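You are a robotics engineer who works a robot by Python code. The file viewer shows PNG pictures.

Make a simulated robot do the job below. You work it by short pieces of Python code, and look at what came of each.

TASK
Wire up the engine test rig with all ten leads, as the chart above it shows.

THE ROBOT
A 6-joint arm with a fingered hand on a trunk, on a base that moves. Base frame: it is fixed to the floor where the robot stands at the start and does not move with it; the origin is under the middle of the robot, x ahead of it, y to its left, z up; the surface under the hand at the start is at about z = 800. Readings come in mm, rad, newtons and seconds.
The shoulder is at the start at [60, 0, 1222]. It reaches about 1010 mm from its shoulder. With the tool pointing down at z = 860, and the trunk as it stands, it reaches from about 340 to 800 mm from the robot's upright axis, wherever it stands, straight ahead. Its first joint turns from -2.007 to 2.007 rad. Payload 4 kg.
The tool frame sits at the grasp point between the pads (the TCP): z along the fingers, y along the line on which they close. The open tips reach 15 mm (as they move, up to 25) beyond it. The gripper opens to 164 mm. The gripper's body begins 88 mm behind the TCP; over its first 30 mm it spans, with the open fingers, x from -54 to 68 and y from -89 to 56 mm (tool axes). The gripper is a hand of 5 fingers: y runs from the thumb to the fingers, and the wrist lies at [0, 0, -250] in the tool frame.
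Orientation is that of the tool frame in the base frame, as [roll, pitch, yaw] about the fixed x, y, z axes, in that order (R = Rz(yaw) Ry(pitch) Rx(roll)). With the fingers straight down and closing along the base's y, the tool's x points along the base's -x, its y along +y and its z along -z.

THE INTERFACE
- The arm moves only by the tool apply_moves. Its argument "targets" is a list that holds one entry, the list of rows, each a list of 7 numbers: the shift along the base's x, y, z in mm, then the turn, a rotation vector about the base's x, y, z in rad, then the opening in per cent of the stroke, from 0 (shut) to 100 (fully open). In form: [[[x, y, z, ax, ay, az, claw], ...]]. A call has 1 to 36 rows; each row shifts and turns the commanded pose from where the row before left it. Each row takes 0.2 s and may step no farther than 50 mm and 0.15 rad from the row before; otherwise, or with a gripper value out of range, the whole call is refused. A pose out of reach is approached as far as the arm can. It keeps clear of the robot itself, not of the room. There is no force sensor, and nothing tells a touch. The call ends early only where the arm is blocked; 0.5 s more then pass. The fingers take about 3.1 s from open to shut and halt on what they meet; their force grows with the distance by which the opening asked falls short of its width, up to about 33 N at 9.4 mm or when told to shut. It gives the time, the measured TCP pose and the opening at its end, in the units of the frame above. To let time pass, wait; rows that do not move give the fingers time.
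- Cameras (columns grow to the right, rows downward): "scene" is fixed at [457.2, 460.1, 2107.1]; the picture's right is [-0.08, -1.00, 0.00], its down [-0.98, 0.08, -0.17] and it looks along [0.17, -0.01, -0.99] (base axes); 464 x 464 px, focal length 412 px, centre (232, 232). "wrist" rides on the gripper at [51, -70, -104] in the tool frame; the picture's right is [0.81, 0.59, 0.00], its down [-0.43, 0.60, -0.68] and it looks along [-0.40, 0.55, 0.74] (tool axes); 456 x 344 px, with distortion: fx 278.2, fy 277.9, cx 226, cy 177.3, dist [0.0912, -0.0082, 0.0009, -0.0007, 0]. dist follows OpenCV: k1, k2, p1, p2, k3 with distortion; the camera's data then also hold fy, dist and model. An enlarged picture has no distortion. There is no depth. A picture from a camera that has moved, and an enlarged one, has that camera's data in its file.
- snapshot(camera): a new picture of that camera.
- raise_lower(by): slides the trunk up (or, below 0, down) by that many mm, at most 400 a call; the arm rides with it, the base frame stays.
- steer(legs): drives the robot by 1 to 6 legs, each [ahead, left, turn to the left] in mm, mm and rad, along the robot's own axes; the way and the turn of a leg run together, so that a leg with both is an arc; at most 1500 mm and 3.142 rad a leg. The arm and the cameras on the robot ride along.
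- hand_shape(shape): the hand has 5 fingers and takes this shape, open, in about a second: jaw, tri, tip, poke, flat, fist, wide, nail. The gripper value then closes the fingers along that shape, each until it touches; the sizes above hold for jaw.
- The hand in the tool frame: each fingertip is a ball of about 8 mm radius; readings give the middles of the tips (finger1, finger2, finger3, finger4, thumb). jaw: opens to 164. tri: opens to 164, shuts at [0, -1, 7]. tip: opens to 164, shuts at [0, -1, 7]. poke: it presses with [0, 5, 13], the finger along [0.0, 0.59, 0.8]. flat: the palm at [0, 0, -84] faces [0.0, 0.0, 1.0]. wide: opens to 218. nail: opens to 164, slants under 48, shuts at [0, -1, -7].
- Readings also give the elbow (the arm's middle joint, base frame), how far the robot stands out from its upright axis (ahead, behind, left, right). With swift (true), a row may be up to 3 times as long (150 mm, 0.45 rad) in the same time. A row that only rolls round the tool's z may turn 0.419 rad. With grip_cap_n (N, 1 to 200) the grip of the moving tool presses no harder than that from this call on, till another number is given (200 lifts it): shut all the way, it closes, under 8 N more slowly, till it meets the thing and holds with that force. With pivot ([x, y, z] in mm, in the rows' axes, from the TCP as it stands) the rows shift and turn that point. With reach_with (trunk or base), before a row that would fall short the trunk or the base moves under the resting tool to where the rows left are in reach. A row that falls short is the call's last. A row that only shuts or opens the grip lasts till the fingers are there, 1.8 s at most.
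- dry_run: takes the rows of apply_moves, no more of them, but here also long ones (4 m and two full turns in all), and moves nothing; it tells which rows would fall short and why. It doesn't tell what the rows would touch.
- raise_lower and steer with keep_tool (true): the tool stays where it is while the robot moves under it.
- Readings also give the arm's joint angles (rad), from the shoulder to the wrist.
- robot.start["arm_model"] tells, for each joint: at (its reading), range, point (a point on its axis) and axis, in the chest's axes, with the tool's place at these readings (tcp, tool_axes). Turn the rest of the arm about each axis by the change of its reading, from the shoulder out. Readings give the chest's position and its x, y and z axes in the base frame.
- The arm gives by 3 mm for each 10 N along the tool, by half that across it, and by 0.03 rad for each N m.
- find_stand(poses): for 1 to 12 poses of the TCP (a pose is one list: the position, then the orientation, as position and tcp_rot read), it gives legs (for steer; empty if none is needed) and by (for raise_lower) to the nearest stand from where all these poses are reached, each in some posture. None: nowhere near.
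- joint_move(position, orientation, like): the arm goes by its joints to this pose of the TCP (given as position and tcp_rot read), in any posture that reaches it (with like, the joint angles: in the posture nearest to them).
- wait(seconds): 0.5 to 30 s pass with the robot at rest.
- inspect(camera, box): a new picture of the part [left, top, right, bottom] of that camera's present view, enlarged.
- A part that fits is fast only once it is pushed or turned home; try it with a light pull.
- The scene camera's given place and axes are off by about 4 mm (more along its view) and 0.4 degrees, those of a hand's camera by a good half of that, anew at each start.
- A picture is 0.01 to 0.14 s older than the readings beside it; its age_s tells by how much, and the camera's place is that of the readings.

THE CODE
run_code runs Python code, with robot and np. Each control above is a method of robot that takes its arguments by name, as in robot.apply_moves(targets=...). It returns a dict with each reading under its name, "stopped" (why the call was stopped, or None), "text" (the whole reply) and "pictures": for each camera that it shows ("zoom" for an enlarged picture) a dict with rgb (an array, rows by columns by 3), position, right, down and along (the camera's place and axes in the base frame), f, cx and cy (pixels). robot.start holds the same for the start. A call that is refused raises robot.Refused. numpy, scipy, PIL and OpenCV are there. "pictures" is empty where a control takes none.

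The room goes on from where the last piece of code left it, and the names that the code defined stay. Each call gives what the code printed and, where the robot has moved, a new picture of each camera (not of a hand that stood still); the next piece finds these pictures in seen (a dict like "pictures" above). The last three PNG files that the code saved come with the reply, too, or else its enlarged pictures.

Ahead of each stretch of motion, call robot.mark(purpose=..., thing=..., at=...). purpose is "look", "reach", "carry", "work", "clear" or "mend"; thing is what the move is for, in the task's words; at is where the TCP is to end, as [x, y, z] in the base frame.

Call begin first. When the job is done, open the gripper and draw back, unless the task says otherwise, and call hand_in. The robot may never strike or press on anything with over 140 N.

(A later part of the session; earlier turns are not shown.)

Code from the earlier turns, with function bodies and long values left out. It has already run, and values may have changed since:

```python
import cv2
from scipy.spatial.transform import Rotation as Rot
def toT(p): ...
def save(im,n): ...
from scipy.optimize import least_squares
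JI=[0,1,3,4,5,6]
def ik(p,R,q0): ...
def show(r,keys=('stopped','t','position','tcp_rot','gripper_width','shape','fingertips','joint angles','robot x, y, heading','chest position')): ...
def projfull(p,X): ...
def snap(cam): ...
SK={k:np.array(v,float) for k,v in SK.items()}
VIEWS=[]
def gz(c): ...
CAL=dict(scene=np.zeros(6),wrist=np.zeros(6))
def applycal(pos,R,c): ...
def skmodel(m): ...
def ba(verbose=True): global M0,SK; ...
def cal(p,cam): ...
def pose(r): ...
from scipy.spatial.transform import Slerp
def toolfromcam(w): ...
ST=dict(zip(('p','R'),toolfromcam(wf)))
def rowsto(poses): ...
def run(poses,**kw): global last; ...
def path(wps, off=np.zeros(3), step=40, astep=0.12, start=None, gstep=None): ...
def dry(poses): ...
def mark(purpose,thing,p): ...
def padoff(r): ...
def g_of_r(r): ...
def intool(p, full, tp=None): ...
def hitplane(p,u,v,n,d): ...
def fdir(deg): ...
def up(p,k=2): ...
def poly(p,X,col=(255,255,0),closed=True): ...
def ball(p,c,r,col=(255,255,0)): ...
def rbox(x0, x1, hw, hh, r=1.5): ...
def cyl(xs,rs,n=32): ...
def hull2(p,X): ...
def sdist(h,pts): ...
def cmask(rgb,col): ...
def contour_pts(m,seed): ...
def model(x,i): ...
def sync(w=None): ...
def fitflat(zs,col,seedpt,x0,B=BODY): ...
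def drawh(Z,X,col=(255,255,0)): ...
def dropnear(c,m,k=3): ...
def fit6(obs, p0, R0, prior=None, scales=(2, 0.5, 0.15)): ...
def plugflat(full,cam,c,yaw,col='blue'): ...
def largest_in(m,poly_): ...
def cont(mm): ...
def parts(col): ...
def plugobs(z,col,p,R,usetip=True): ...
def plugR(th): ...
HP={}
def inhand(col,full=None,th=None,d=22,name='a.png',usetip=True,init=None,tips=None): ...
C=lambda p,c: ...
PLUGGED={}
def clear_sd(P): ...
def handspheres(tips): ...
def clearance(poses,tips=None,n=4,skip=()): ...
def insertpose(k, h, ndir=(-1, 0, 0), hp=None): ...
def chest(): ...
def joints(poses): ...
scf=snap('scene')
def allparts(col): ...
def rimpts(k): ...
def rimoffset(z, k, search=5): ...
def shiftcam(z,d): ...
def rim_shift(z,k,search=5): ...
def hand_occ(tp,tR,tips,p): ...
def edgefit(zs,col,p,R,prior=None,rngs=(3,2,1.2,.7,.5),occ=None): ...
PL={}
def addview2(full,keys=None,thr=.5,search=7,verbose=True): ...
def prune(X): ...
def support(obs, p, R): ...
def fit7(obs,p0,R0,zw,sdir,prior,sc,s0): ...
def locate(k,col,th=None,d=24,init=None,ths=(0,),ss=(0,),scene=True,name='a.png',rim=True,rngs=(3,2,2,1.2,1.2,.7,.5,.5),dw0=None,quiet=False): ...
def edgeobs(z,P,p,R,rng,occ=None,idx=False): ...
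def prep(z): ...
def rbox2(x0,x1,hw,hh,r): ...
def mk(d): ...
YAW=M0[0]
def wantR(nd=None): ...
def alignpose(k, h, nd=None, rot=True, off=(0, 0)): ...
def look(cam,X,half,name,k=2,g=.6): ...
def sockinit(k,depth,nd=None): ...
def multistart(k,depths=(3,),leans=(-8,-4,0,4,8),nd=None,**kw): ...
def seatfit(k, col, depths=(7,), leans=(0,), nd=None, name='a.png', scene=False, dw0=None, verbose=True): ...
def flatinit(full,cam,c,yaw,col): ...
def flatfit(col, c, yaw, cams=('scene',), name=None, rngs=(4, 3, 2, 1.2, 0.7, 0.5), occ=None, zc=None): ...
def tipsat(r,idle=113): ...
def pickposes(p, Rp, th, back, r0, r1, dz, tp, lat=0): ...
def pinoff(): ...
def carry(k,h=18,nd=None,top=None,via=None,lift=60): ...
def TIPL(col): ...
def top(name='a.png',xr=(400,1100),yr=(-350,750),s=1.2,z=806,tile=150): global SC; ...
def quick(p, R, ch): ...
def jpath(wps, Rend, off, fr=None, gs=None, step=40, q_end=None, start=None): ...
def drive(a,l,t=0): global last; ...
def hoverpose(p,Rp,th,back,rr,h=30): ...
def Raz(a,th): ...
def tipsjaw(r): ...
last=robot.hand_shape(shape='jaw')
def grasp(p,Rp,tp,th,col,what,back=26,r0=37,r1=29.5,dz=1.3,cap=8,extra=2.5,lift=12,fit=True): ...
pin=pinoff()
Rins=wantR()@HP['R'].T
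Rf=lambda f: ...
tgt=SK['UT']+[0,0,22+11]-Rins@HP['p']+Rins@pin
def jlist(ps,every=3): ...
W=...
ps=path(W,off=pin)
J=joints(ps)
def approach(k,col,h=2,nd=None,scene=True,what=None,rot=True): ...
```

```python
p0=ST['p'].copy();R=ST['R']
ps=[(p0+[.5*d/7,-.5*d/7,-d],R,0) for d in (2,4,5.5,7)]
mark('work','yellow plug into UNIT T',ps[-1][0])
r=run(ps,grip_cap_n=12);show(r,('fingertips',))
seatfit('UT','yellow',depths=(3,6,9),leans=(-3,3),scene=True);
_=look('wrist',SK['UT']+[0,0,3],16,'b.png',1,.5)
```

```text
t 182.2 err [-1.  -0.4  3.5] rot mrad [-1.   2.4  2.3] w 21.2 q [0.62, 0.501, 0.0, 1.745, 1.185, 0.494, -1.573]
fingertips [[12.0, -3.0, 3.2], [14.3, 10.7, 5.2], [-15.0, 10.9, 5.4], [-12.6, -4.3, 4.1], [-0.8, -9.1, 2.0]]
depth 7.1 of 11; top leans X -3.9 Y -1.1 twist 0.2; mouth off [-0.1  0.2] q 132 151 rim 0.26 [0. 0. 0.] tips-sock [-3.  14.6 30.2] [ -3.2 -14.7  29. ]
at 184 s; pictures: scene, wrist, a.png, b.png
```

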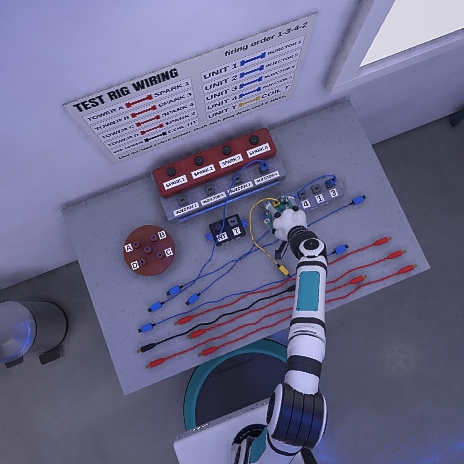

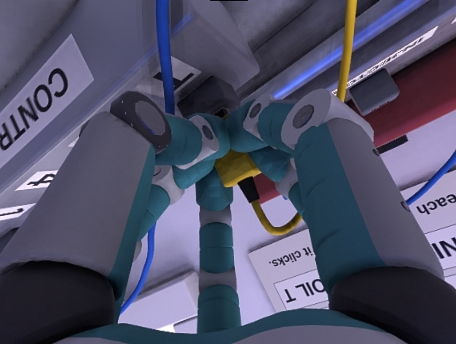

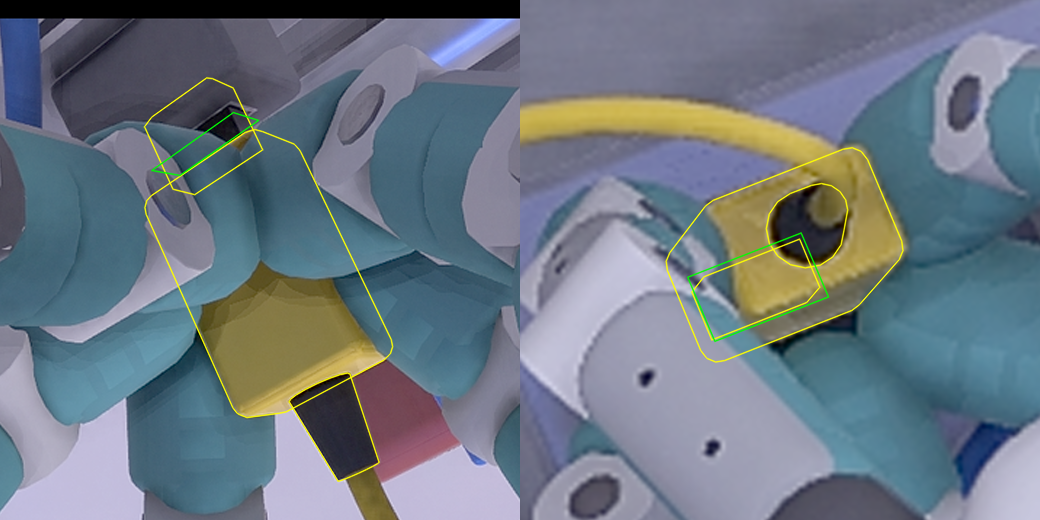

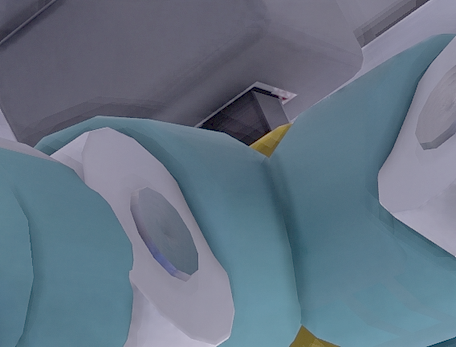

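```python
p0=ST['p'].copy();R=ST['R']
ps=[(p0+d,R,0) for d in ([1.5,.3,-1],[3,.6,-3],[3.5,.6,-5],[3.5,.6,-7])]
mark('work','yellow plug into UNIT T',ps[-1][0])
r=run(ps,grip_cap_n=22);show(r,('fingertips',))
seatfit('UT','yellow',depths=(7,9,12),leans=(-3,3),scene=True);
_=look('wrist',SK['UT']+[0,0,3],16,'b.png',1,.5)
```

```text
t 185.7 err [-4.4 -0.7  5.7] rot mrad [-4.   3.5  1.3] w 17.8 q [0.618, 0.511, 0.0, 1.742, 1.187, 0.487, -1.574]
fingertips [[12.5, -3.9, 4.5], [14.6, 7.8, 5.1], [-15.6, 8.1, 5.6], [-12.7, -5.0, 3.9], [0.2, -0.3, -3.2]]
depth 11.3 of 11; top leans X -2.4 Y -0.2 twist 0.4; mouth off [-0.  -0.1] q 127 156 rim 0.27 [0. 0. 0.] tips-sock [-3.9 15.2 24.3] [ -3.9 -15.   23.1]
at 186 s; pictures: scene, wrist, a.png, b.png
```

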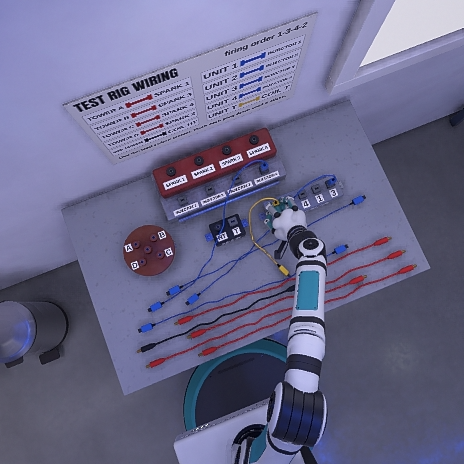

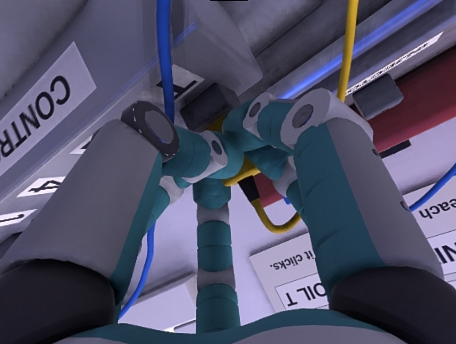

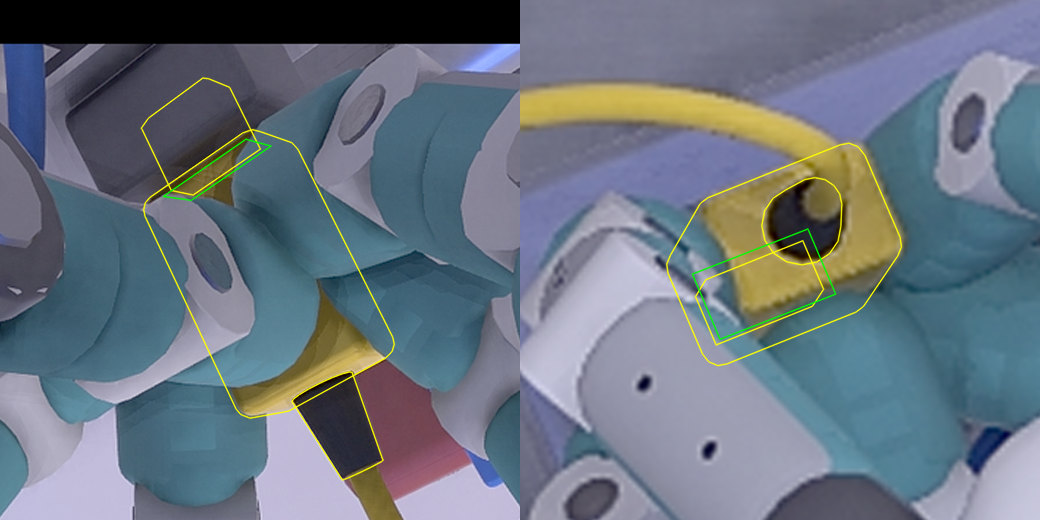

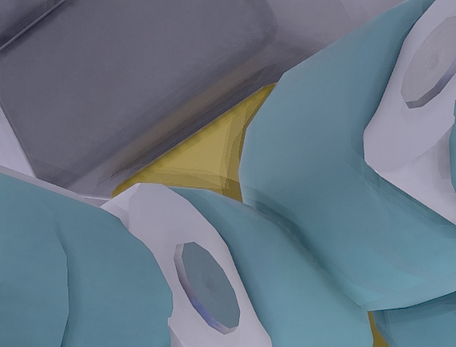

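```python
p0=ST['p'].copy();R=ST['R']
r=run([(p0+[-1.5,0,-2],R,0)]);show(r,('fingertips',))
_=look('wrist',SK['UT']+[0,0,3],16,'c.png',1,.5)
ps=[(p0+[-4,0,3],R,0),(p0+[-6,0,8],R,0),(p0+[-7,0,12],R,0),(p0+[-8,0,14],R,0)]
mark('work','light pull on the plug in UNIT T',ps[-1][0]);r=run(ps,grip_cap_n=6);show(r,('fingertips',))
ps=[(p0+[-9,0,14],R,g_of_r(26)),(p0+[-11,0,15],R,g_of_r(31)),(p0+[-13,0,17],R,g_of_r(36)),(p0+[-14,0,19],R,g_of_r(37))]
mark('clear','plug in UNIT T',ps[-1][0]);r=run(ps)
_=look('wrist',SK['UT']+[0,0,3],16,'b.png',1,.5);PLUGGED['UT']='yellow'
top('a.png',(500,1000),(-250,450),1.7,tile=110)
```

```text
t 186.2 err [-2.6 -0.9  7.7] rot mrad [-7.   2.5  4.3] w 16.7 q [0.618, 0.513, 0.0, 1.745, 1.199, 0.487, -1.588]
fingertips [[12.5, -3.9, 4.5], [14.6, 7.8, 5.1], [-15.6, 8.1, 5.6], [-12.4, -4.4, 4.1], [0.5, 0.8, -2.9]]
t 187.5 err [ 2.5  0.2 -4. ] rot mrad [1.1 7.4 4.5] w 10.5 q [0.623, 0.49, 0.0, 1.756, 1.171, 0.497, -1.56]
fingertips [[12.1, -5.6, 6.0], [15.7, 7.2, 6.0], [-14.8, 8.1, 6.5], [-12.2, -6.5, 5.8], [0.4, -0.5, -0.8]]
t 188.8 err [ 1.   0.5 -0.9] rot mrad [-2.   3.5  5.3] w 43.9 q [0.63, 0.469, 0.0, 1.77, 1.169, 0.506, -1.562]
at 189 s; pictures: scene, wrist, c.png, b.png, a.png
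```

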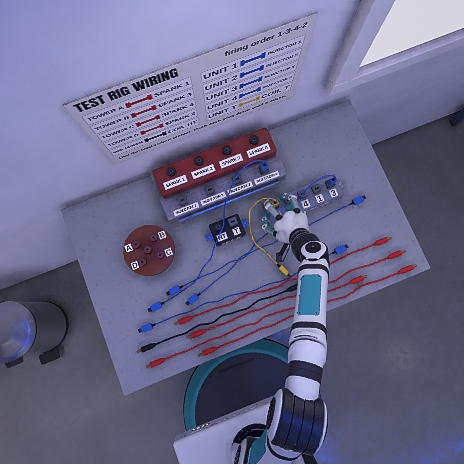

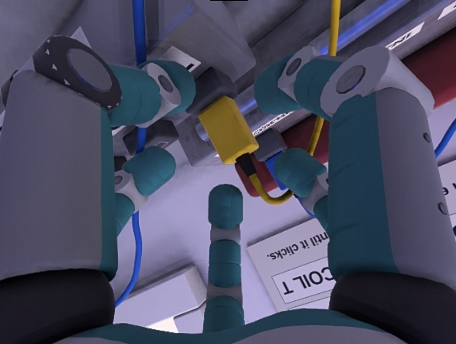

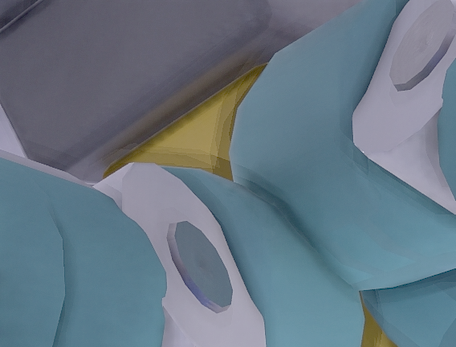

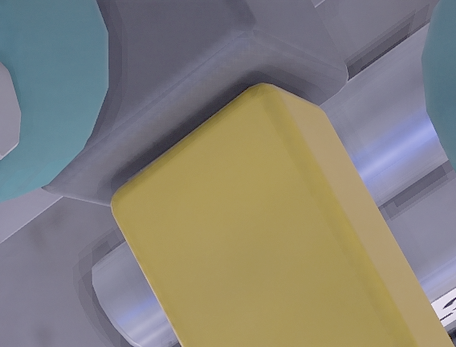

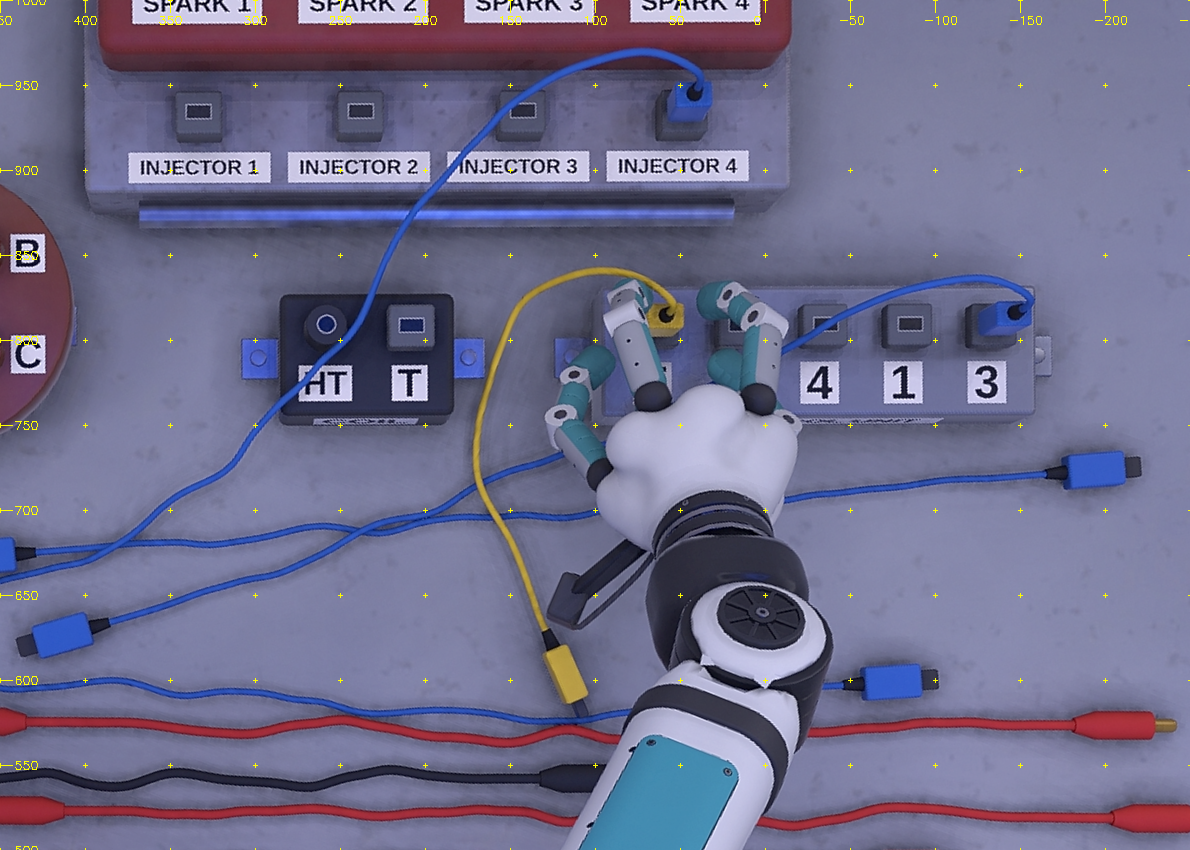

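```python
def flatfit(col,c,yaw,cams=('scene',),name=None,roll=0,pits=(0,),rngs=(4,3,2,1.2,.7,.5),zc=None,init=None,quiet=False):
    rnd=col in('red','black');z0=zc or (808. if rnd else 809.7 if roll else 806.8);P=allparts(col);zs=[]
    for cam in cams: zs.append(flatinit(snap(cam) if cam=='wrist' else scf,cam,c,yaw,col))
    m=20 if rnd else 16.5;wr='wrist' in cams;best=None
    occ=None
    if wr:
        tp,tR=toolfromcam(snap('wrist'));occ=hand_occ(tp,tR,np.array(last['fingertips']),np.array([c[0],c[1],808]))
    def M(x): return np.array([x[0],x[1],x[3]]),Rot.from_euler('ZYX',[x[2],x[4],x[5]]).as_matrix()
    for pit in pits:
        x=np.array([c[0]+m*np.cos(yaw),c[1]+m*np.sin(yaw),yaw,z0,np.radians(pit),np.radians(roll)])
        for rng in rngs:
            S=support([o for z in zs for o in edgeobs(z,P,*M(x),rng,occ)],*M(x));s_=rng/3
            def f(x):
                p,R=M(x);res=np.concatenate([((projfull(z,X@R.T+p)-cc)*n).sum(1)*np.linalg.norm(z['position']-p)/z['f'] for z,X,n,cc in S])
                return np.r_[np.sign(res)*s_*np.sqrt(np.log1p((res/s_)**2)),(x[3]-z0)*(.2 if wr else 20),x[4]*(2 if wr else 15),(x[5]-np.radians(roll))*(50 if rnd else 5 if wr else 15)]
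            s=least_squares(f,x,x_scale=[1,1,.03,1,.03,.03],max_nfev=20);x=s.x
        q=np.sum(abs(s.fun[:-3])<.25*np.sqrt(np.log(2))*1.0)
        if best is None or q>best[0]: best=(q,len(s.fun)-3,x)
    q,n,x=best;p,R=M(x)
    if name:
        ims=[]
        for z in zs:
            Z=dict(z);Z['rgb']=np.clip((z['rgb']/255.)**.7*255,0,255).astype(np.uint8);u,v=projfull(Z,p-R[:,0]*20)[0];h=int(44*z['f']/np.linalg.norm(z['position']-p));kf=440/(2*h)
            Mx=np.array([[kf,0,220-kf*(u-.5)-.5],[0,kf,220-kf*(v-.5)-.5]]);Z['rgb']=cv2.warpAffine(Z['rgb'],Mx,(440,440),flags=cv2.INTER_CUBIC);Z.update(f=z['f']*kf,cx=220+kf*(z['cx']-u),cy=220+kf*(z['cy']-v))
            for X in P: drawh(Z,X@R.T+p)
            ims.append(Z['rgb'])
        save(np.hstack(ims),name)
    if not quiet: print('flat',col,p,'yaw %.1f pitch %.1f roll %.1f'%tuple(np.degrees(x[[2,4,5]])),'q',q,n)
    return p,R
pY,RY=flatfit('yellow',(603,117),np.radians(-160),roll=90,name='a.png')
for th in (35,42):
  pin,R=hoverpose(pY,RY,np.radians(th),26,32)
  for Z in (984,1150,1250,1300):
    for dz in (-30,60): print(th,Z,dz,np.round(quick(pin+[0,0,dz]-R@padoff(32),R,(108,393,Z)),2))
```

```text
flat yellow [587.9 111.5 809.7] yaw -156.5 pitch -0.7 roll 90.9 q 197 207
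35 984 -30 [0.7 1.5 1.4]
35 984 60 [0.6 1.4 1.6]
35 1150 -30 [1.  1.5 1.2]
35 1150 60 [0.8 1.5 1.3]
35 1250 -30 [1.2 1.4 1.1]
35 1250 60 [1.  1.5 1.2]
35 1300 -30 [1.3 1.3 1.1]
35 1300 60 [1.1 1.4 1.1]
42 984 -30 [0.8 1.4 1.5]
42 984 60 [0.6 1.4 1.7]
42 1150 -30 [1.1 1.4 1.3]
42 1150 60 [0.9 1.4 1.4]
42 1250 -30 [1.3 1.2 1.3]
42 1250 60 [1.1 1.4 1.3]
42 1300 -30 [1.4 1.1 1.2]
42 1300 60 [1.2 1.3 1.3]
at 189 s; pictures: a.png
```

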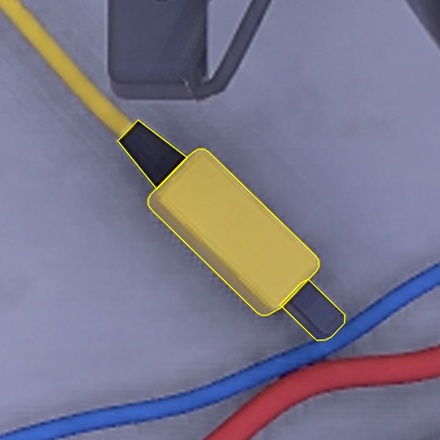

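```python
def trunk(by,keep=True):
    global last
    r=robot.raise_lower(by=by,keep_tool=keep);last=r;sync();print('trunk',r['stopped'],r['t'],toT(r['chest position']),r['joint angles'])
TH=np.radians(40);pin,R=hoverpose(pY,RY,TH,26,33);g=g_of_r(33)
cur=ST['p']+ST['R']@padoff(33);S_=Slerp([0,1],Rot.from_matrix([ST['R'],R]))
ps=path([(cur+[-30,-2,18],ST['R'],ST['g'],20),([690,95,965],S_(.5).as_matrix(),g)],off=padoff(33))
print(joints(ps),clearance(ps))
mark('clear','plug in UNIT T',ps[-1][0]);run(ps)
mark('reach','second yellow plug',pin);trunk(260)
ps=path([(pin+[8,0,45],R,g),(pin,R,g,22)],off=padoff(33),astep=.13);J=joints(ps);print(J,clearance(ps));assert J['margin']>.03
r=run(ps);wf=snap('wrist');tp,tR=toolfromcam(wf);print(tp-ST['p'])
p,Rp=flatfit('yellow',pY[:2]-16.5*RY[:2,0],np.arctan2(RY[1,0],RY[0,0]),cams=('wrist',),roll=90,name='a.png')
```

```text
{'err': np.float64(0.0), 'margin': np.float64(0.23), 'j6min': np.float64(0.51), 'dq': np.float64(0.26), 'end': [0.53, 0.36, 0.0, 1.51, -0.01, 1.18, -0.72]} [('plugUT', (9.0, 'f3', 0)), ('unit', (20.4, 'f5', 0)), ('U2', (29.3, 'f4', 0)), ('UT', (30.6, 'f4', 0))]
t 191.8 err [1.8 0.6 1.9] rot mrad [-1.3  1.  -5.7] w 49.6 q [0.529, 0.361, 0.0, 1.503, -0.009, 1.19, -0.721]
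trunk None 196.1 [ 108.9  391.6 1245. ] [0.529, 0.695, 0.0, 1.7, -0.014, 0.66, -0.714]
{'err': np.float64(0.0), 'margin': np.float64(0.14), 'j6min': np.float64(0.7), 'dq': np.float64(0.1), 'end': [0.34, 1.16, 0.0, 1.33, -0.49, 1.24, -0.46]} [('table', (30.7, 'f2', 9)), ('unit', (70.8, 'f3', 9)), ('coil', (86.5, 'palm', 9)), ('plugUT', (99.8, 'palm', 9))]
t 198.5 err [-1.   0.3  2.5] rot mrad [2.3 4.8 0.5] w 49.6 q [0.34, 1.147, 0.0, 1.346, -0.489, 1.239, -0.461]
[0.1 0.7 1.7]
flat yellow [587.1 111.5 808.9] yaw -156.6 pitch -0.2 roll 90.6 q 182 182
at 199 s; pictures: scene, wrist, a.png
```

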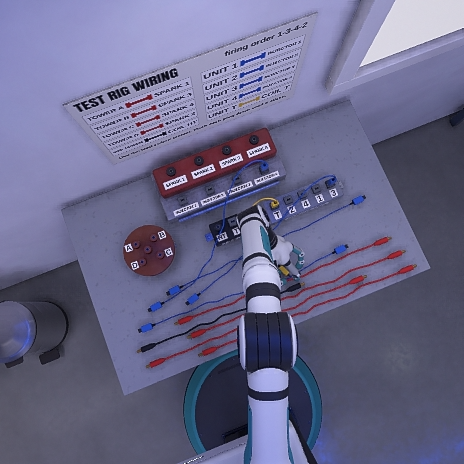

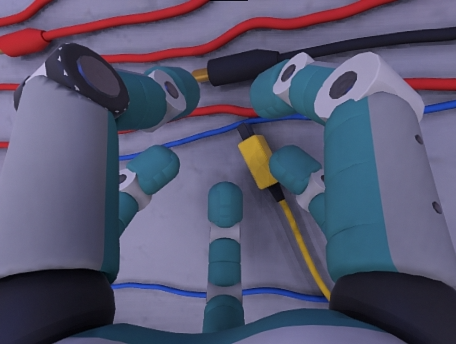

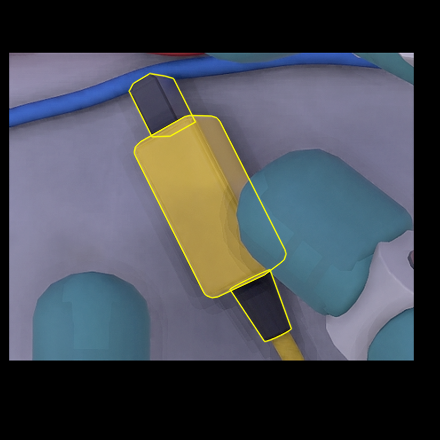

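```python
grasp(p,Rp,tp,TH,'yellow','second yellow plug',back=26,r0=33,r1=24.5,dz=-1.2,cap=10,fit=False)
R0=plugR(TH)@Rot.from_euler('x',90,degrees=True).as_matrix()
locate(None,'yellow',init=(pinoff()+R0[:,0]*26,R0),scene=False,ths=(-6,0,6,12))
```

```text
t 201.4 err [-0.3 -0.9  2.8] rot mrad [3.6 4.2 1.9] w 33.6 q [0.335, 1.244, 0.0, 1.265, -0.489, 1.222, -0.449]
fingertips [[12.1, -4.5, 0.0], [13.1, 11.6, 2.0], [-12.9, 13.4, 3.0], [-13.9, -4.7, 0.8], [0.9, -16.6, 1.7]]
t 202.3 err [ 0.  -1.   2.3] rot mrad [3.6 4.2 1.9] w 32.7 q [0.337, 1.211, 0.0, 1.288, -0.487, 1.23, -0.456]
fingertips [[10.7, -3.2, 0.1], [11.8, 11.2, 3.4], [-12.8, 11.7, 2.9], [-14.3, -4.7, 2.3], [0.9, -16.6, 1.7]]
theta 32.9 yaw -1.3 roll 88.6 q 78/80 tips [-26.9  -0.7  11.5] [-27.1  -0.7 -13.1] [-4.3 15.8  1. ] dw [0. 0. 0.] 0
at 203 s; pictures: scene, wrist, a.png
```

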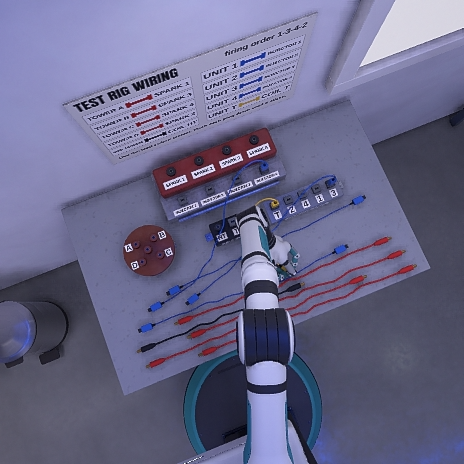

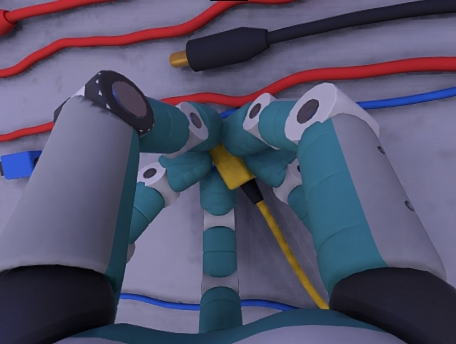

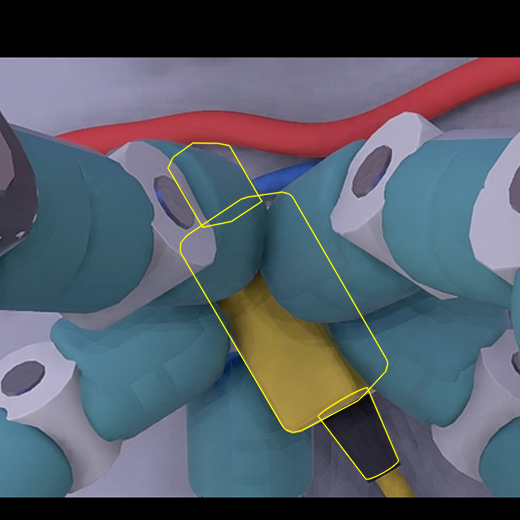

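```python
p0=ST['p'].copy();R=ST['R']
ps=[(p0+d,R,0) for d in ([1,0,8],[5,1,22],[12,2,38],[20,3,52],[25,3,60])]
mark('carry','yellow plug to COIL T',ps[-1][0]);r=run(ps,grip_cap_n=16);show(r,('fingertips',))
locate(None,'yellow',scene=False,ths=(0,8,16))
```

```text
t 204.2 err [ 0.3 -0.8  2.1] rot mrad [3.6 4.2 1.9] w 31.4 q [0.319, 1.129, 0.0, 1.26, -0.461, 1.333, -0.497]
fingertips [[10.1, -4.9, -0.3], [12.2, 9.3, 2.3], [-13.0, 11.2, 1.9], [-13.4, -5.1, 1.6], [0.2, -11.7, 0.1]]
theta 44.2 yaw -1.2 roll 88.6 q 79/80 tips [-25.3   0.8  12. ] [-26.4   0.  -13.2] [-11.5  17.1   0.5] dw [-0. -0. -0.] 0
at 204 s; pictures: scene, wrist, a.png
```

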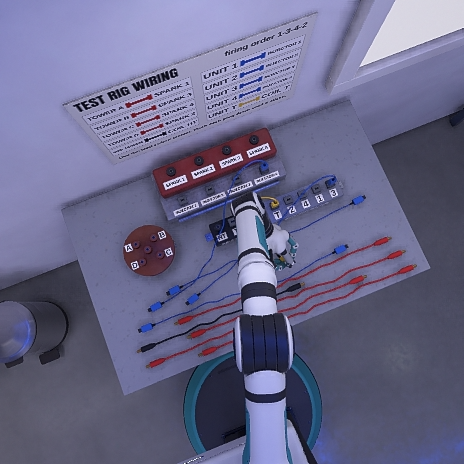

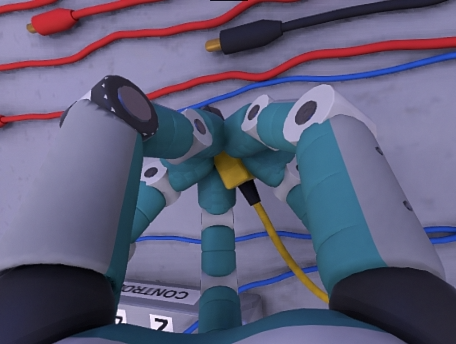

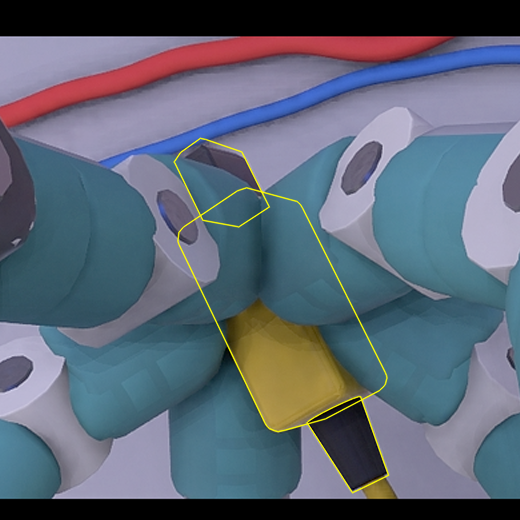

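```python
pin=pinoff();cur=ST['p']+ST['R']@pin
R=Rot.from_rotvec(ST['R'][:,0]*-np.radians(20)).as_matrix()@ST['R'];print(R[:,2])
ps=path([(cur+[20,12,25],R,0,8)],off=pin)
r=run(ps,grip_cap_n=25);show(r,('fingertips',))
locate(None,'yellow',scene=False,ths=(0,8,16))
for nd in ((-1,0,0),(1,0,0)):
    p1,R1=insertpose('CT',0,nd);print(nd,R1[:,2],clearance([(p1,R1,0)]),quick(p1,R1,chest()[0]))
```

```text
[-0.3 -0.1 -0.9]
t 208.0 err [0.3 0.4 2.4] rot mrad [ 1.  -2.3  8.9] w 31.2 q [0.375, 0.897, 0.0, 1.517, -0.297, 0.995, -0.607]
fingertips [[9.9, -3.1, -1.4], [12.1, 6.6, 1.7], [-12.6, 7.8, 0.6], [-11.3, -4.7, 0.5], [0.3, -9.5, -1.4]]
theta 59.6 yaw -2.2 roll 85.7 q 79/80 tips [-23.2   1.4  11.8] [-23.8   2.5 -12.9] [-17.2  17.6   1.2] dw [ 0. -0. -0.] 0
(-1, 0, 0) [-0.   0.5 -0.9] [('CT', (9.6, 'f4', 0)), ('coil', (24.3, 'f5', 0)), ('HT', (35.7, 'f2', 0)), ('plugUT', (44.6, 'f5', 0))] (np.float64(1.3040116473255081), np.float64(0.8725100283589283), np.float64(1.2629208959658234))
(1, 0, 0) [ 0.  -0.5 -0.9] [('HT', (5.4, 'f5', 0)), ('CT', (9.6, 'f4', 0)), ('coil', (24.3, 'f5', 0)), ('engine', (46.8, 'f1', 0))] (np.float64(1.0883335398168628), np.float64(1.3118996705820951), np.float64(0.8504921465946377))
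at 208 s; pictures: scene, wrist, a.png
```

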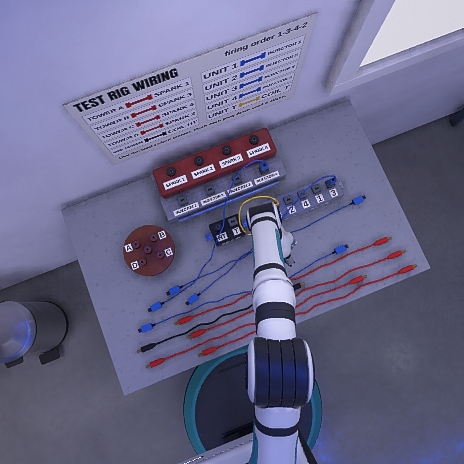

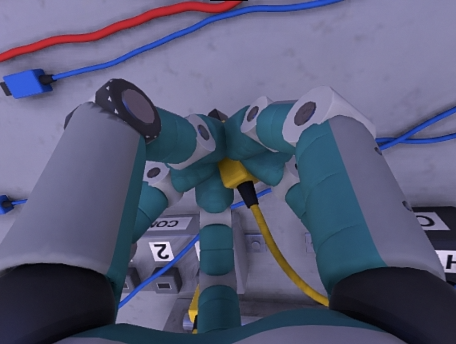

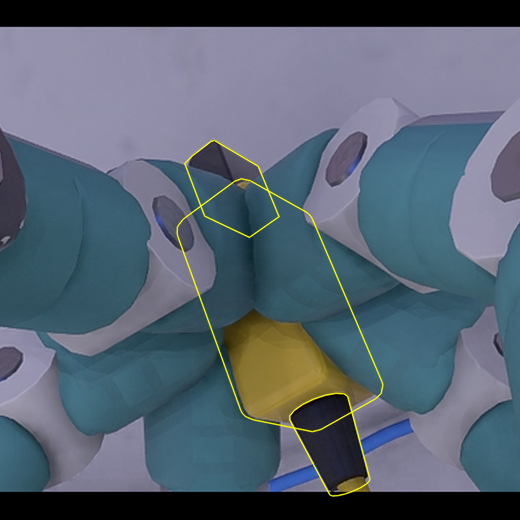

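```python
ND=(np.cos(YAW),np.sin(YAW),0)
pin=pinoff();cur=ST['p']+ST['R']@pin;R1=wantR(ND)@HP['R'].T;tgt=SK['CT']+[0,0,16+11]-R1@HP['p']+R1@pin
W=jpath([np.array([700,170,965.]),tgt+[-15,-3,25],tgt],R1,pin,[.5,.95,1],[0]*3);W[-1]=W[-1]+(15,)
ps=path(W,off=pin,astep=.14);J=joints(ps);print(J,len(ps),clearance(ps));assert J['margin']>.05
mark('carry','yellow plug to COIL T',ps[-1][0]);r=run(ps);show(r,('fingertips',))
locate('CT','yellow',scene=False,ths=(-5,0,5))
```

```text
{'err': np.float64(0.0), 'margin': np.float64(0.43), 'j6min': np.float64(0.86), 'dq': np.float64(0.18), 'end': [0.06, 1.03, 0.0, 1.34, -0.72, 0.87, 2.08]} 18 [('HT', (32.4, 'f5', 17)), ('CT', (36.6, 'f5', 17)), ('coil', (51.3, 'f5', 17)), ('I2', (67.2, 'f1', 17))]
t 213.0 err [-0.8  0.2  0.8] rot mrad [1.4 9.8 7. ] w 31.2 q [0.061, 1.021, 0.0, 1.353, -0.721, 0.869, 2.066]
fingertips [[9.9, -3.1, -1.4], [12.1, 6.6, 1.7], [-12.6, 7.8, 0.6], [-11.3, -4.7, 0.5], [0.3, -9.5, -1.4]]
theta 60.4 yaw -2.6 roll 81.9 q 78/82 tips [-23.4   0.7  12.2] [-23.8   3.5 -12.4] [-17.6  17.6   2.8] dw [ 0.4 -1.9  1.8] 0.66
  tip-sock [-0.6 -3.2 18.8] lean [-0.9 -0.5] twist -175.4 pin-sock [-0.3 -0.8 52.6]
at 213 s; pictures: scene, wrist, a.png
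```

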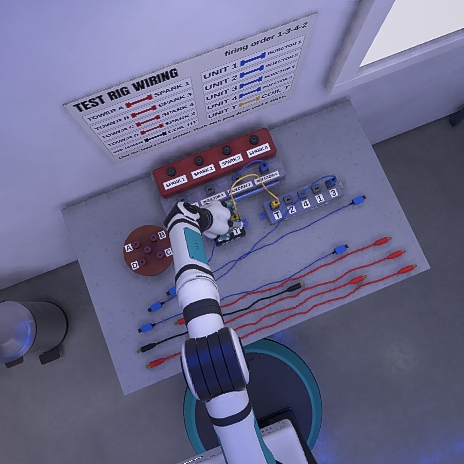

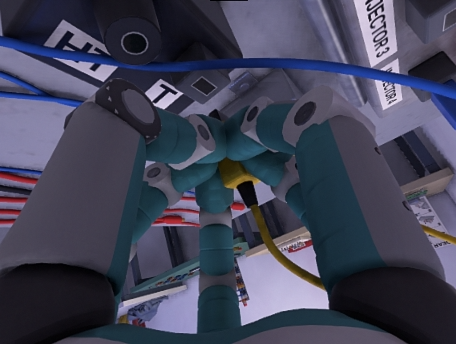

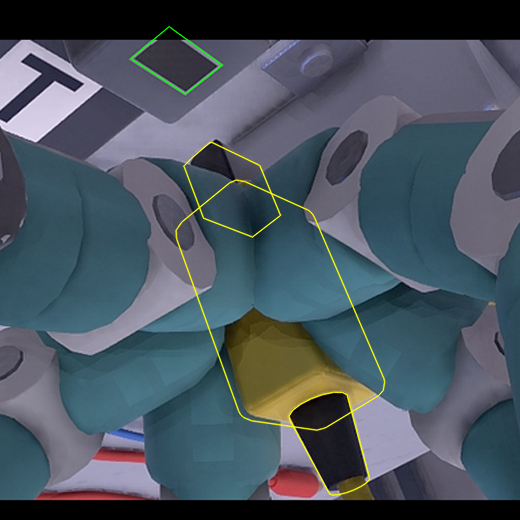

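```python
def register(wf=None,thr=.5,search=4,store=False):
    wf=wf or snap('wrist');v=addview2(wf,thr=thr,search=search,verbose=False)
    if v['obs'] and not store: VIEWS.pop()
    pos,R=applycal(v['pos'],v['R'],CAL['wrist'])
    if not v['obs']: return np.zeros(3),[]
    def f(x):
        res=[x[:3]/1.3,x[3:]/.002];RR=Rot.from_rotvec(x[3:]).as_matrix()@R
        for k,o in v['obs'].items():
            d=RR.T@(SK[k]-pos-x[:3]);res.append((d[:2]/d[2]-o)*d[2]/.15)
        return np.concatenate(res)
    s=least_squares(f,np.zeros(6),loss='soft_l1',x_scale=[1,1,1,.002,.002,.002])
    c=toolfromcam(wf);c=c[0]+c[1]@[0,0,25]
    return s.x[:3]+np.cross(s.x[3:],c-pos),list(v['obs'])
dw,ks=register(store=True);print(dw,ks);ba()
dw,ks=register();print(dw,ks)
best=None
for rl in (-4,0,4,8):
    R0=HP['R']@Rot.from_euler('x',rl,degrees=True).as_matrix();h0=dict(HP)
    locate('CT','yellow',scene=False,init=(HP['p'],R0),rim=False,dw0=dw,rngs=(1.5,1.2,.8,.6,.5));
    if best is None or PL['q']>best[0]: best=(PL['q'],HP['p'].copy(),HP['R'].copy())
    HP.update(h0)
locate('CT','yellow',scene=False,init=best[1:],rim=False,dw0=dw,rngs=(.6,.5))
```

```text
[ 0.3 -2.   1.8] ['CT']
cost 7.9 n 160 yaw 0.2 [800.5  73.2 852.7  48.  798.  213.2 864.7  48.    4.  913.5 332.5 880.9  90.   86.   36.1 809.  482.1 887.1  28.3  -6. ]
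scene [-0.8  0.7  5.3] [-0.12, -0.04, -0.24]
wrist [-0.   1.8  1.3] [-0.14, 0.04, -0.4]
20 [-0.  0.  0.] [-0. -0.  0.]
11 [ 0.3  0.6 -0.1] [0.1 0.4 1.3]
10 [-0.2 -0.2  0.2] [-1.  -1.3 -0.6]
2 [ 0.  -0.2 -0.2] [-0.7  0.7 -0.5]
3 [-0.4  0.3 -0.5] [0.1 0.2 0.3]
6 [0.4 0.1 0.1] [ 0.3 -0.4  0.7]
1 [-0.  -0.5  0.6] [-1.2  0.3  0.2]
[-0.  -0.7  0.8] ['CT']
theta 60.9 yaw -3.1 roll 77.9 q 72/78 tips [-22.7  -0.2  11.6] [-22.9   4.3 -12.8] [-16.9  17.3   3.5] dw [-0.  -0.7  0.8] 0
  tip-sock [-0.8 -3.  18.7] lean [-1.5 -1. ] twist -171.4 pin-sock [-0.8 -0.5 51.8]
theta 61.1 yaw -3.0 roll 81.1 q 68/74 tips [-22.6   0.3  11.4] [-22.8   3.4 -13.2] [-16.9  17.4   2.3] dw [-0.  -0.7  0.8] 0
  tip-sock [-0.6 -2.9 18.8] lean [-1.4 -1.2] twist -174.8 pin-sock [-0.8 -0.5 51.8]
theta 60.6 yaw -2.7 roll 82.2 q 74/79 tips [-22.8   1.   11.7] [-23.2   3.7 -12.9] [-17.   17.9   2.2] dw [-0.  -0.7  0.8] 0
  tip-sock [-0.6 -3.2 18.5] lean [-1.1 -0.8] twist -175.9 pin-sock [-0.8 -0.5 51.8]
theta 60.7 yaw -2.6 roll 81.6 q 74/84 tips [-22.8   1.   11.7] [-23.2   3.9 -12.9] [-17.1  18.    2.4] dw [-0.  -0.7  0.8] 0
  tip-sock [-0.6 -3.3 18.5] lean [-1.  -0.8] twist -175.2 pin-sock [-0.8 -0.5 51.8]
theta 60.9 yaw -2.7 roll 82.0 q 73/78 tips [-22.7   0.7  11.6] [-23.    3.5 -13. ] [-17.   17.7   2.2] dw [-0.  -0.7  0.8] 0
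  tip-sock [-0.5 -3.1 18.7] lean [-1.1 -1.1] twist -175.6 pin-sock [-0.8 -0.5 51.8]
at 220 s; pictures: a.png
```

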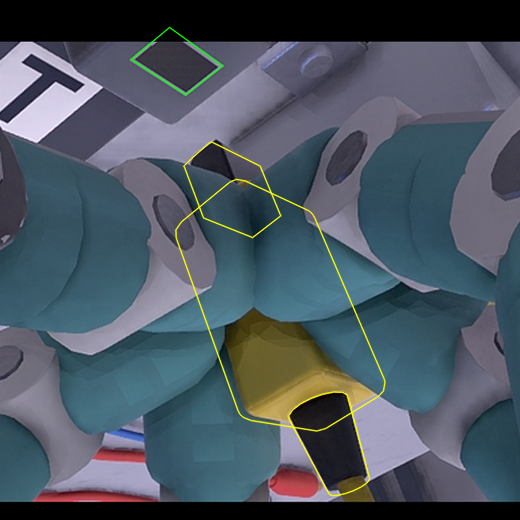

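```python
PL['R']=PL['R']@Rot.from_euler('x',2.5,degrees=True).as_matrix()
p1,R1=alignpose('CT',2.5,ND)
ps=path([(p1+[0,0,5],R1,0,8),(p1,R1,0,4)],astep=.07);print(clearance([(p1-[0,0,14],R1,0)]))
mark('carry','yellow plug to COIL T',p1);run(ps)
locate('CT','yellow',scene=False,rngs=(1.5,1.2,.8,.6,.5))
Z=look('wrist',SK['CT']+[0,0,5],16,'b.png',2,.5)
```

```text
[('HT', (4.0, 'f5', 0)), ('CT', (7.8, 'f4', 0)), ('coil', (22.2, 'f5', 0)), ('engine', (45.7, 'f1', 0))]
t 221.5 err [-0.3  0.7  1.6] rot mrad [-3.1  7.6 12.8] w 31.2 q [0.059, 1.045, 0.0, 1.344, -0.717, 0.845, 2.107]
theta 60.4 yaw -2.1 roll 86.0 q 77/81 tips [-22.7   1.8  11.5] [-23.3   2.8 -13.2] [-17.   18.    0.8] dw [-0. -0. -0.] 0.32
  tip-sock [0.  1.2 3.6] lean [0.8 0.1] twist 178.6 pin-sock [-1.3  3.5 36.9]
at 222 s; pictures: scene, wrist, a.png, b.png
```

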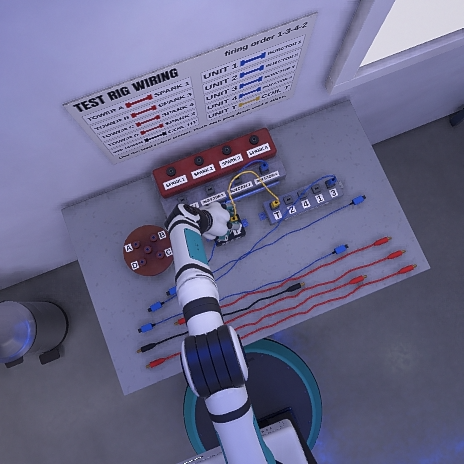

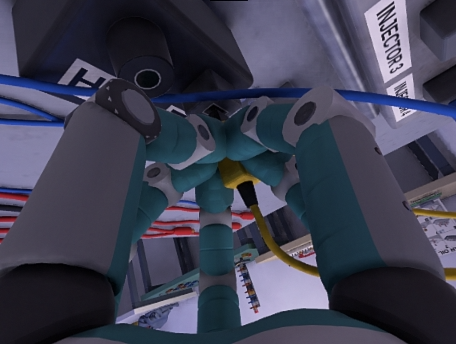

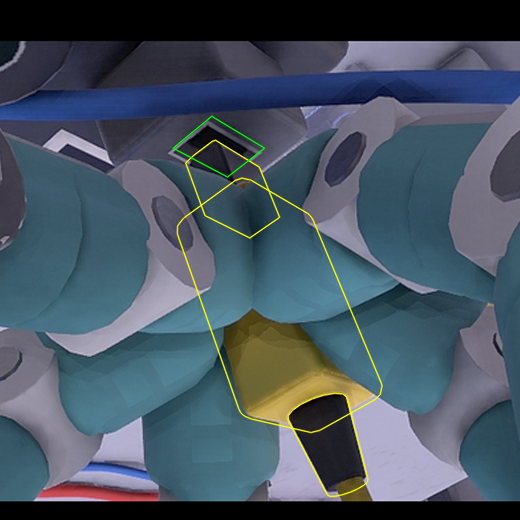

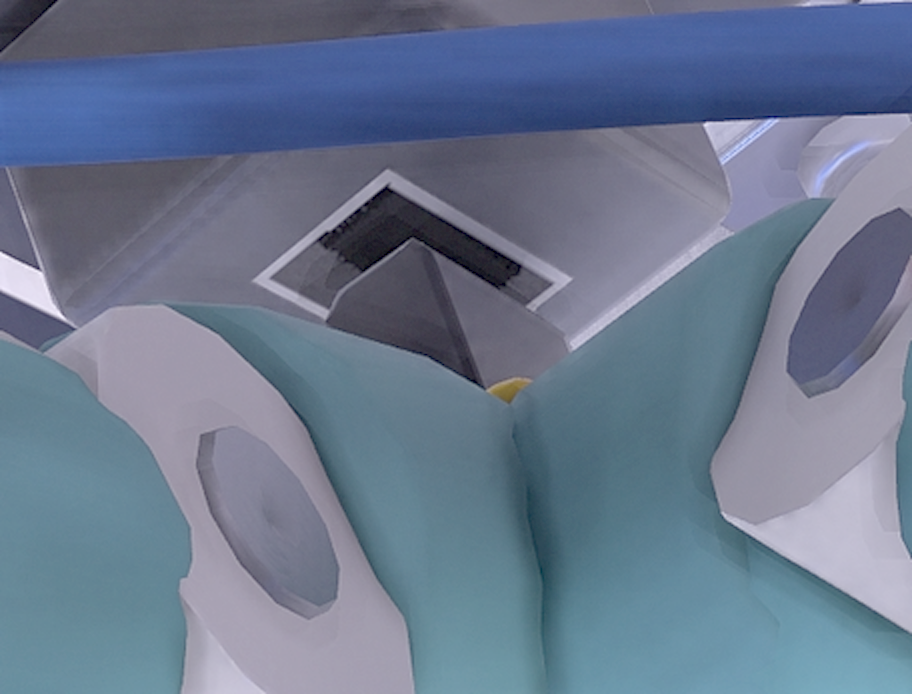

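```python
p0=ST['p'].copy();R=ST['R']
ps=[(p0+[0,-.5,-d],R,0) for d in (2,4,6,8.5,11)]
mark('work','yellow plug into COIL T',ps[-1][0]);r=run(ps);show(r,('fingertips',))
seatfit('CT','yellow',depths=(3,6,9),nd=ND);
Z=look('wrist',SK['CT']+[0,0,5],16,'b.png',1,.5)
```

```text
t 224.0 err [0.  2.  5.4] rot mrad [-3.1  7.6 14.8] w 27.9 q [0.058, 1.066, 0.0, 1.328, -0.721, 0.843, 2.112]
fingertips [[9.0, -3.9, -0.6], [12.6, 6.8, 1.5], [-12.6, 7.8, 0.6], [-11.3, -4.7, 0.5], [0.2, -9.1, -1.0]]
depth 7.2 of 11; top leans X 0.7 Y -0.7 twist 0.1; mouth off [-0.4  0.1] q 77 83 rim 0.14 [0. 0. 0.] tips-sock [13.1  4.1 28.5] [-12.1   5.8  28.5]
at 225 s; pictures: scene, wrist, a.png, b.png
```

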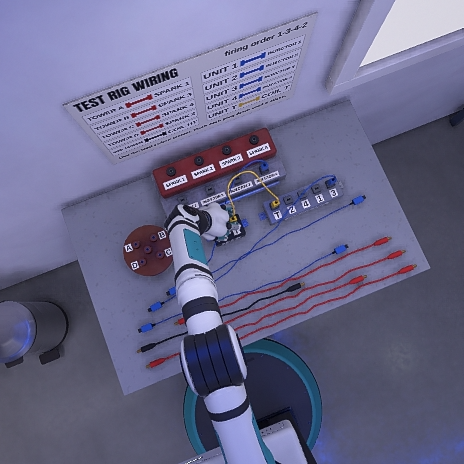

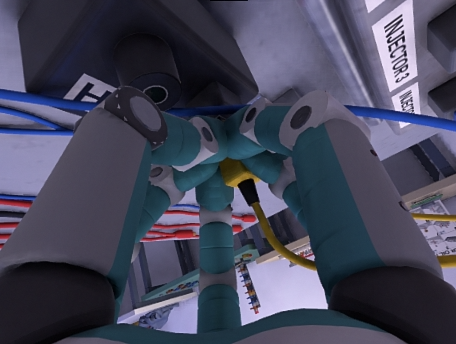

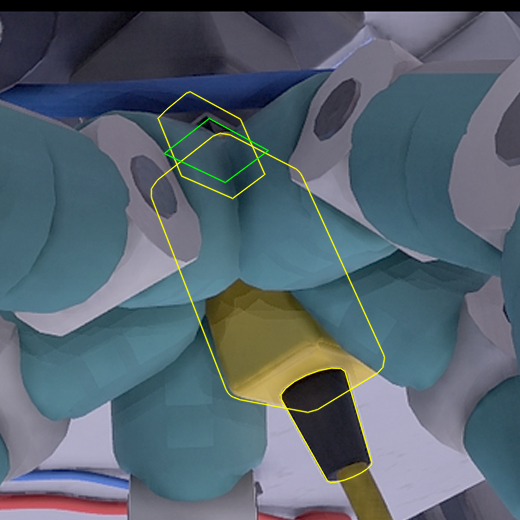

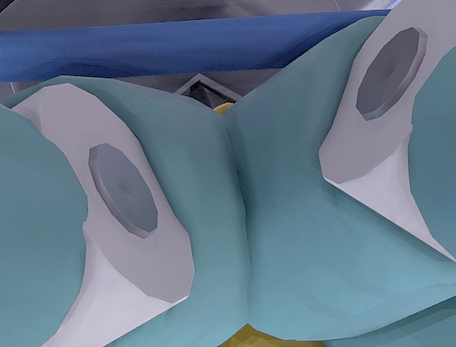

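```python
p0=ST['p'].copy();R=ST['R']
ps=[(p0+[0,0,-d],R,0) for d in (2.5,5,7,9,10.5)]
r=run(ps);show(r,('fingertips',))
seatfit('CT','yellow',depths=(8,12),nd=ND);
Z=look('wrist',SK['CT']+[0,0,5],16,'b.png',1,.5)
```

```text
t 228.2 err [0.4 3.4 9.4] rot mrad [-5.4  4.7 11.7] w 24.5 q [0.056, 1.082, 0.0, 1.318, -0.723, 0.841, 2.117]
fingertips [[9.4, -3.1, 1.4], [11.6, 7.5, 2.4], [-12.8, 8.0, 1.9], [-11.3, -3.4, 1.3], [0.1, -8.0, 0.3]]
depth 11.1 of 11; top leans X 0.5 Y 0.3 twist -0.1; mouth off [-0.  -0.1] q 84 87 rim 0.09 [0. 0. 0.] tips-sock [12.   3.8 24.1] [-12.4   5.7  23.6]
at 229 s; pictures: scene, wrist, a.png, b.png
```

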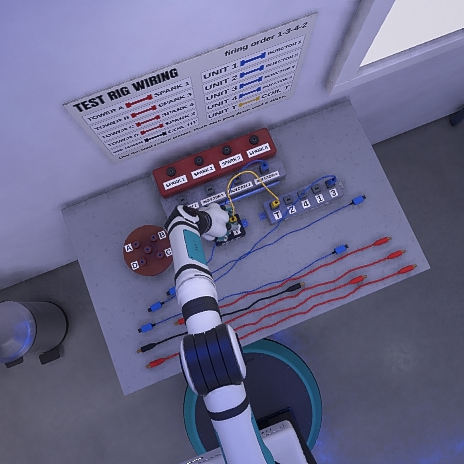

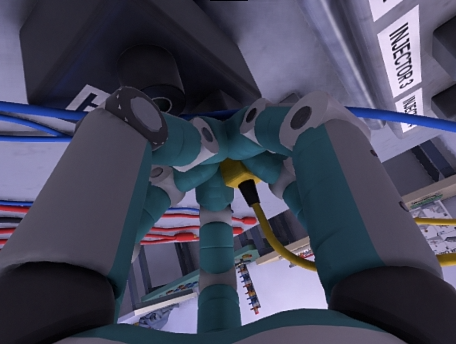

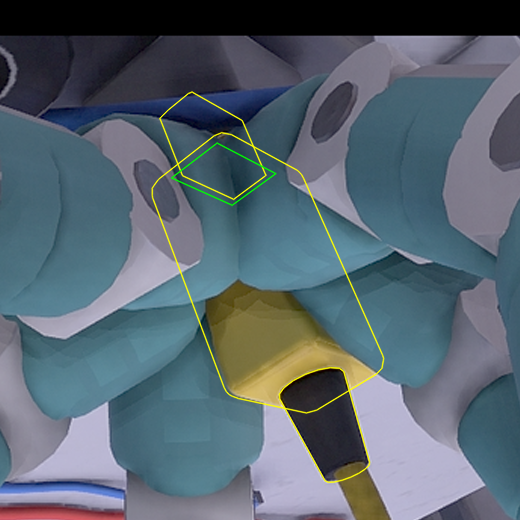

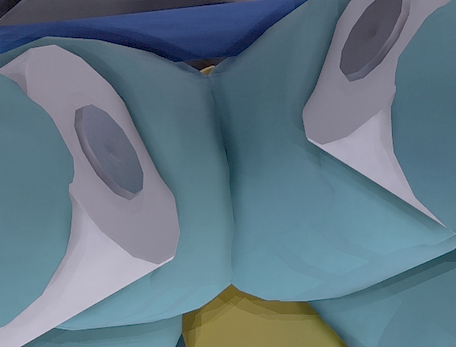

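```python
p0=ST['p'].copy();R=ST['R']
r=run([(p0+[0,0,-1.5],R,0),(p0+[0,0,-3],R,0)]);seatfit('CT','yellow',depths=(11.5,),nd=ND,name=None)
ps=[(p0+[0,1,3],R,0),(p0+[0,2,8],R,0),(p0+[0,3,12],R,0),(p0+[0,3,13],R,0)]
mark('work','light pull on the plug in COIL T',ps[-1][0]);r=run(ps,grip_cap_n=6);seatfit('CT','yellow',depths=(11.5,),nd=ND,name=None)
ps=[(p0+[0,5,12],R,g_of_r(22)),(p0+[0,9,14],R,g_of_r(27)),(p0+[0,13,17],R,g_of_r(32)),(p0+[0,15,20],R,g_of_r(33))]
mark('clear','plug in COIL T',ps[-1][0]);r=run(ps)
_=look('wrist',SK['CT']+[0,0,5],18,'b.png',2,.5);PLUGGED['CT']='yellow'
top('a.png',(500,1000),(-250,650),1.4,tile=130)
```

```text
t 231.9 err [ 0.2  2.1 13.4] rot mrad [-6.4  3.8 12.7] w 24.4 q [0.056, 1.084, 0.0, 1.316, -0.726, 0.84, 2.121]
depth 11.9 of 11; top leans X -2.0 Y -0.3 twist 0.2; mouth off [-0.1  0.2] q 85 88 rim 0 [0. 0. 0.] tips-sock [10.9  5.3 23.3] [-13.5   7.1  22.7]
t 233.5 err [-0.8  0.8  2.2] rot mrad [-1.2  6.4  7. ] w 19.5 q [0.056, 1.061, 0.0, 1.339, -0.719, 0.84, 2.119]
depth 10.6 of 11; top leans X -2.7 Y -2.9 twist 0.3; mouth off [0.1 0.1] q 83 84 rim 0 [0. 0. 0.] tips-sock [11.1  3.  26.7] [-13.6   5.1  27.2]
t 235.1 err [-1.2 -0.4  1.9] rot mrad [-2.2  6.5  5.9] w 48.4 q [0.037, 1.047, 0.0, 1.344, -0.709, 0.859, 2.128]
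at 235 s; pictures: scene, wrist, b.png, a.png
```

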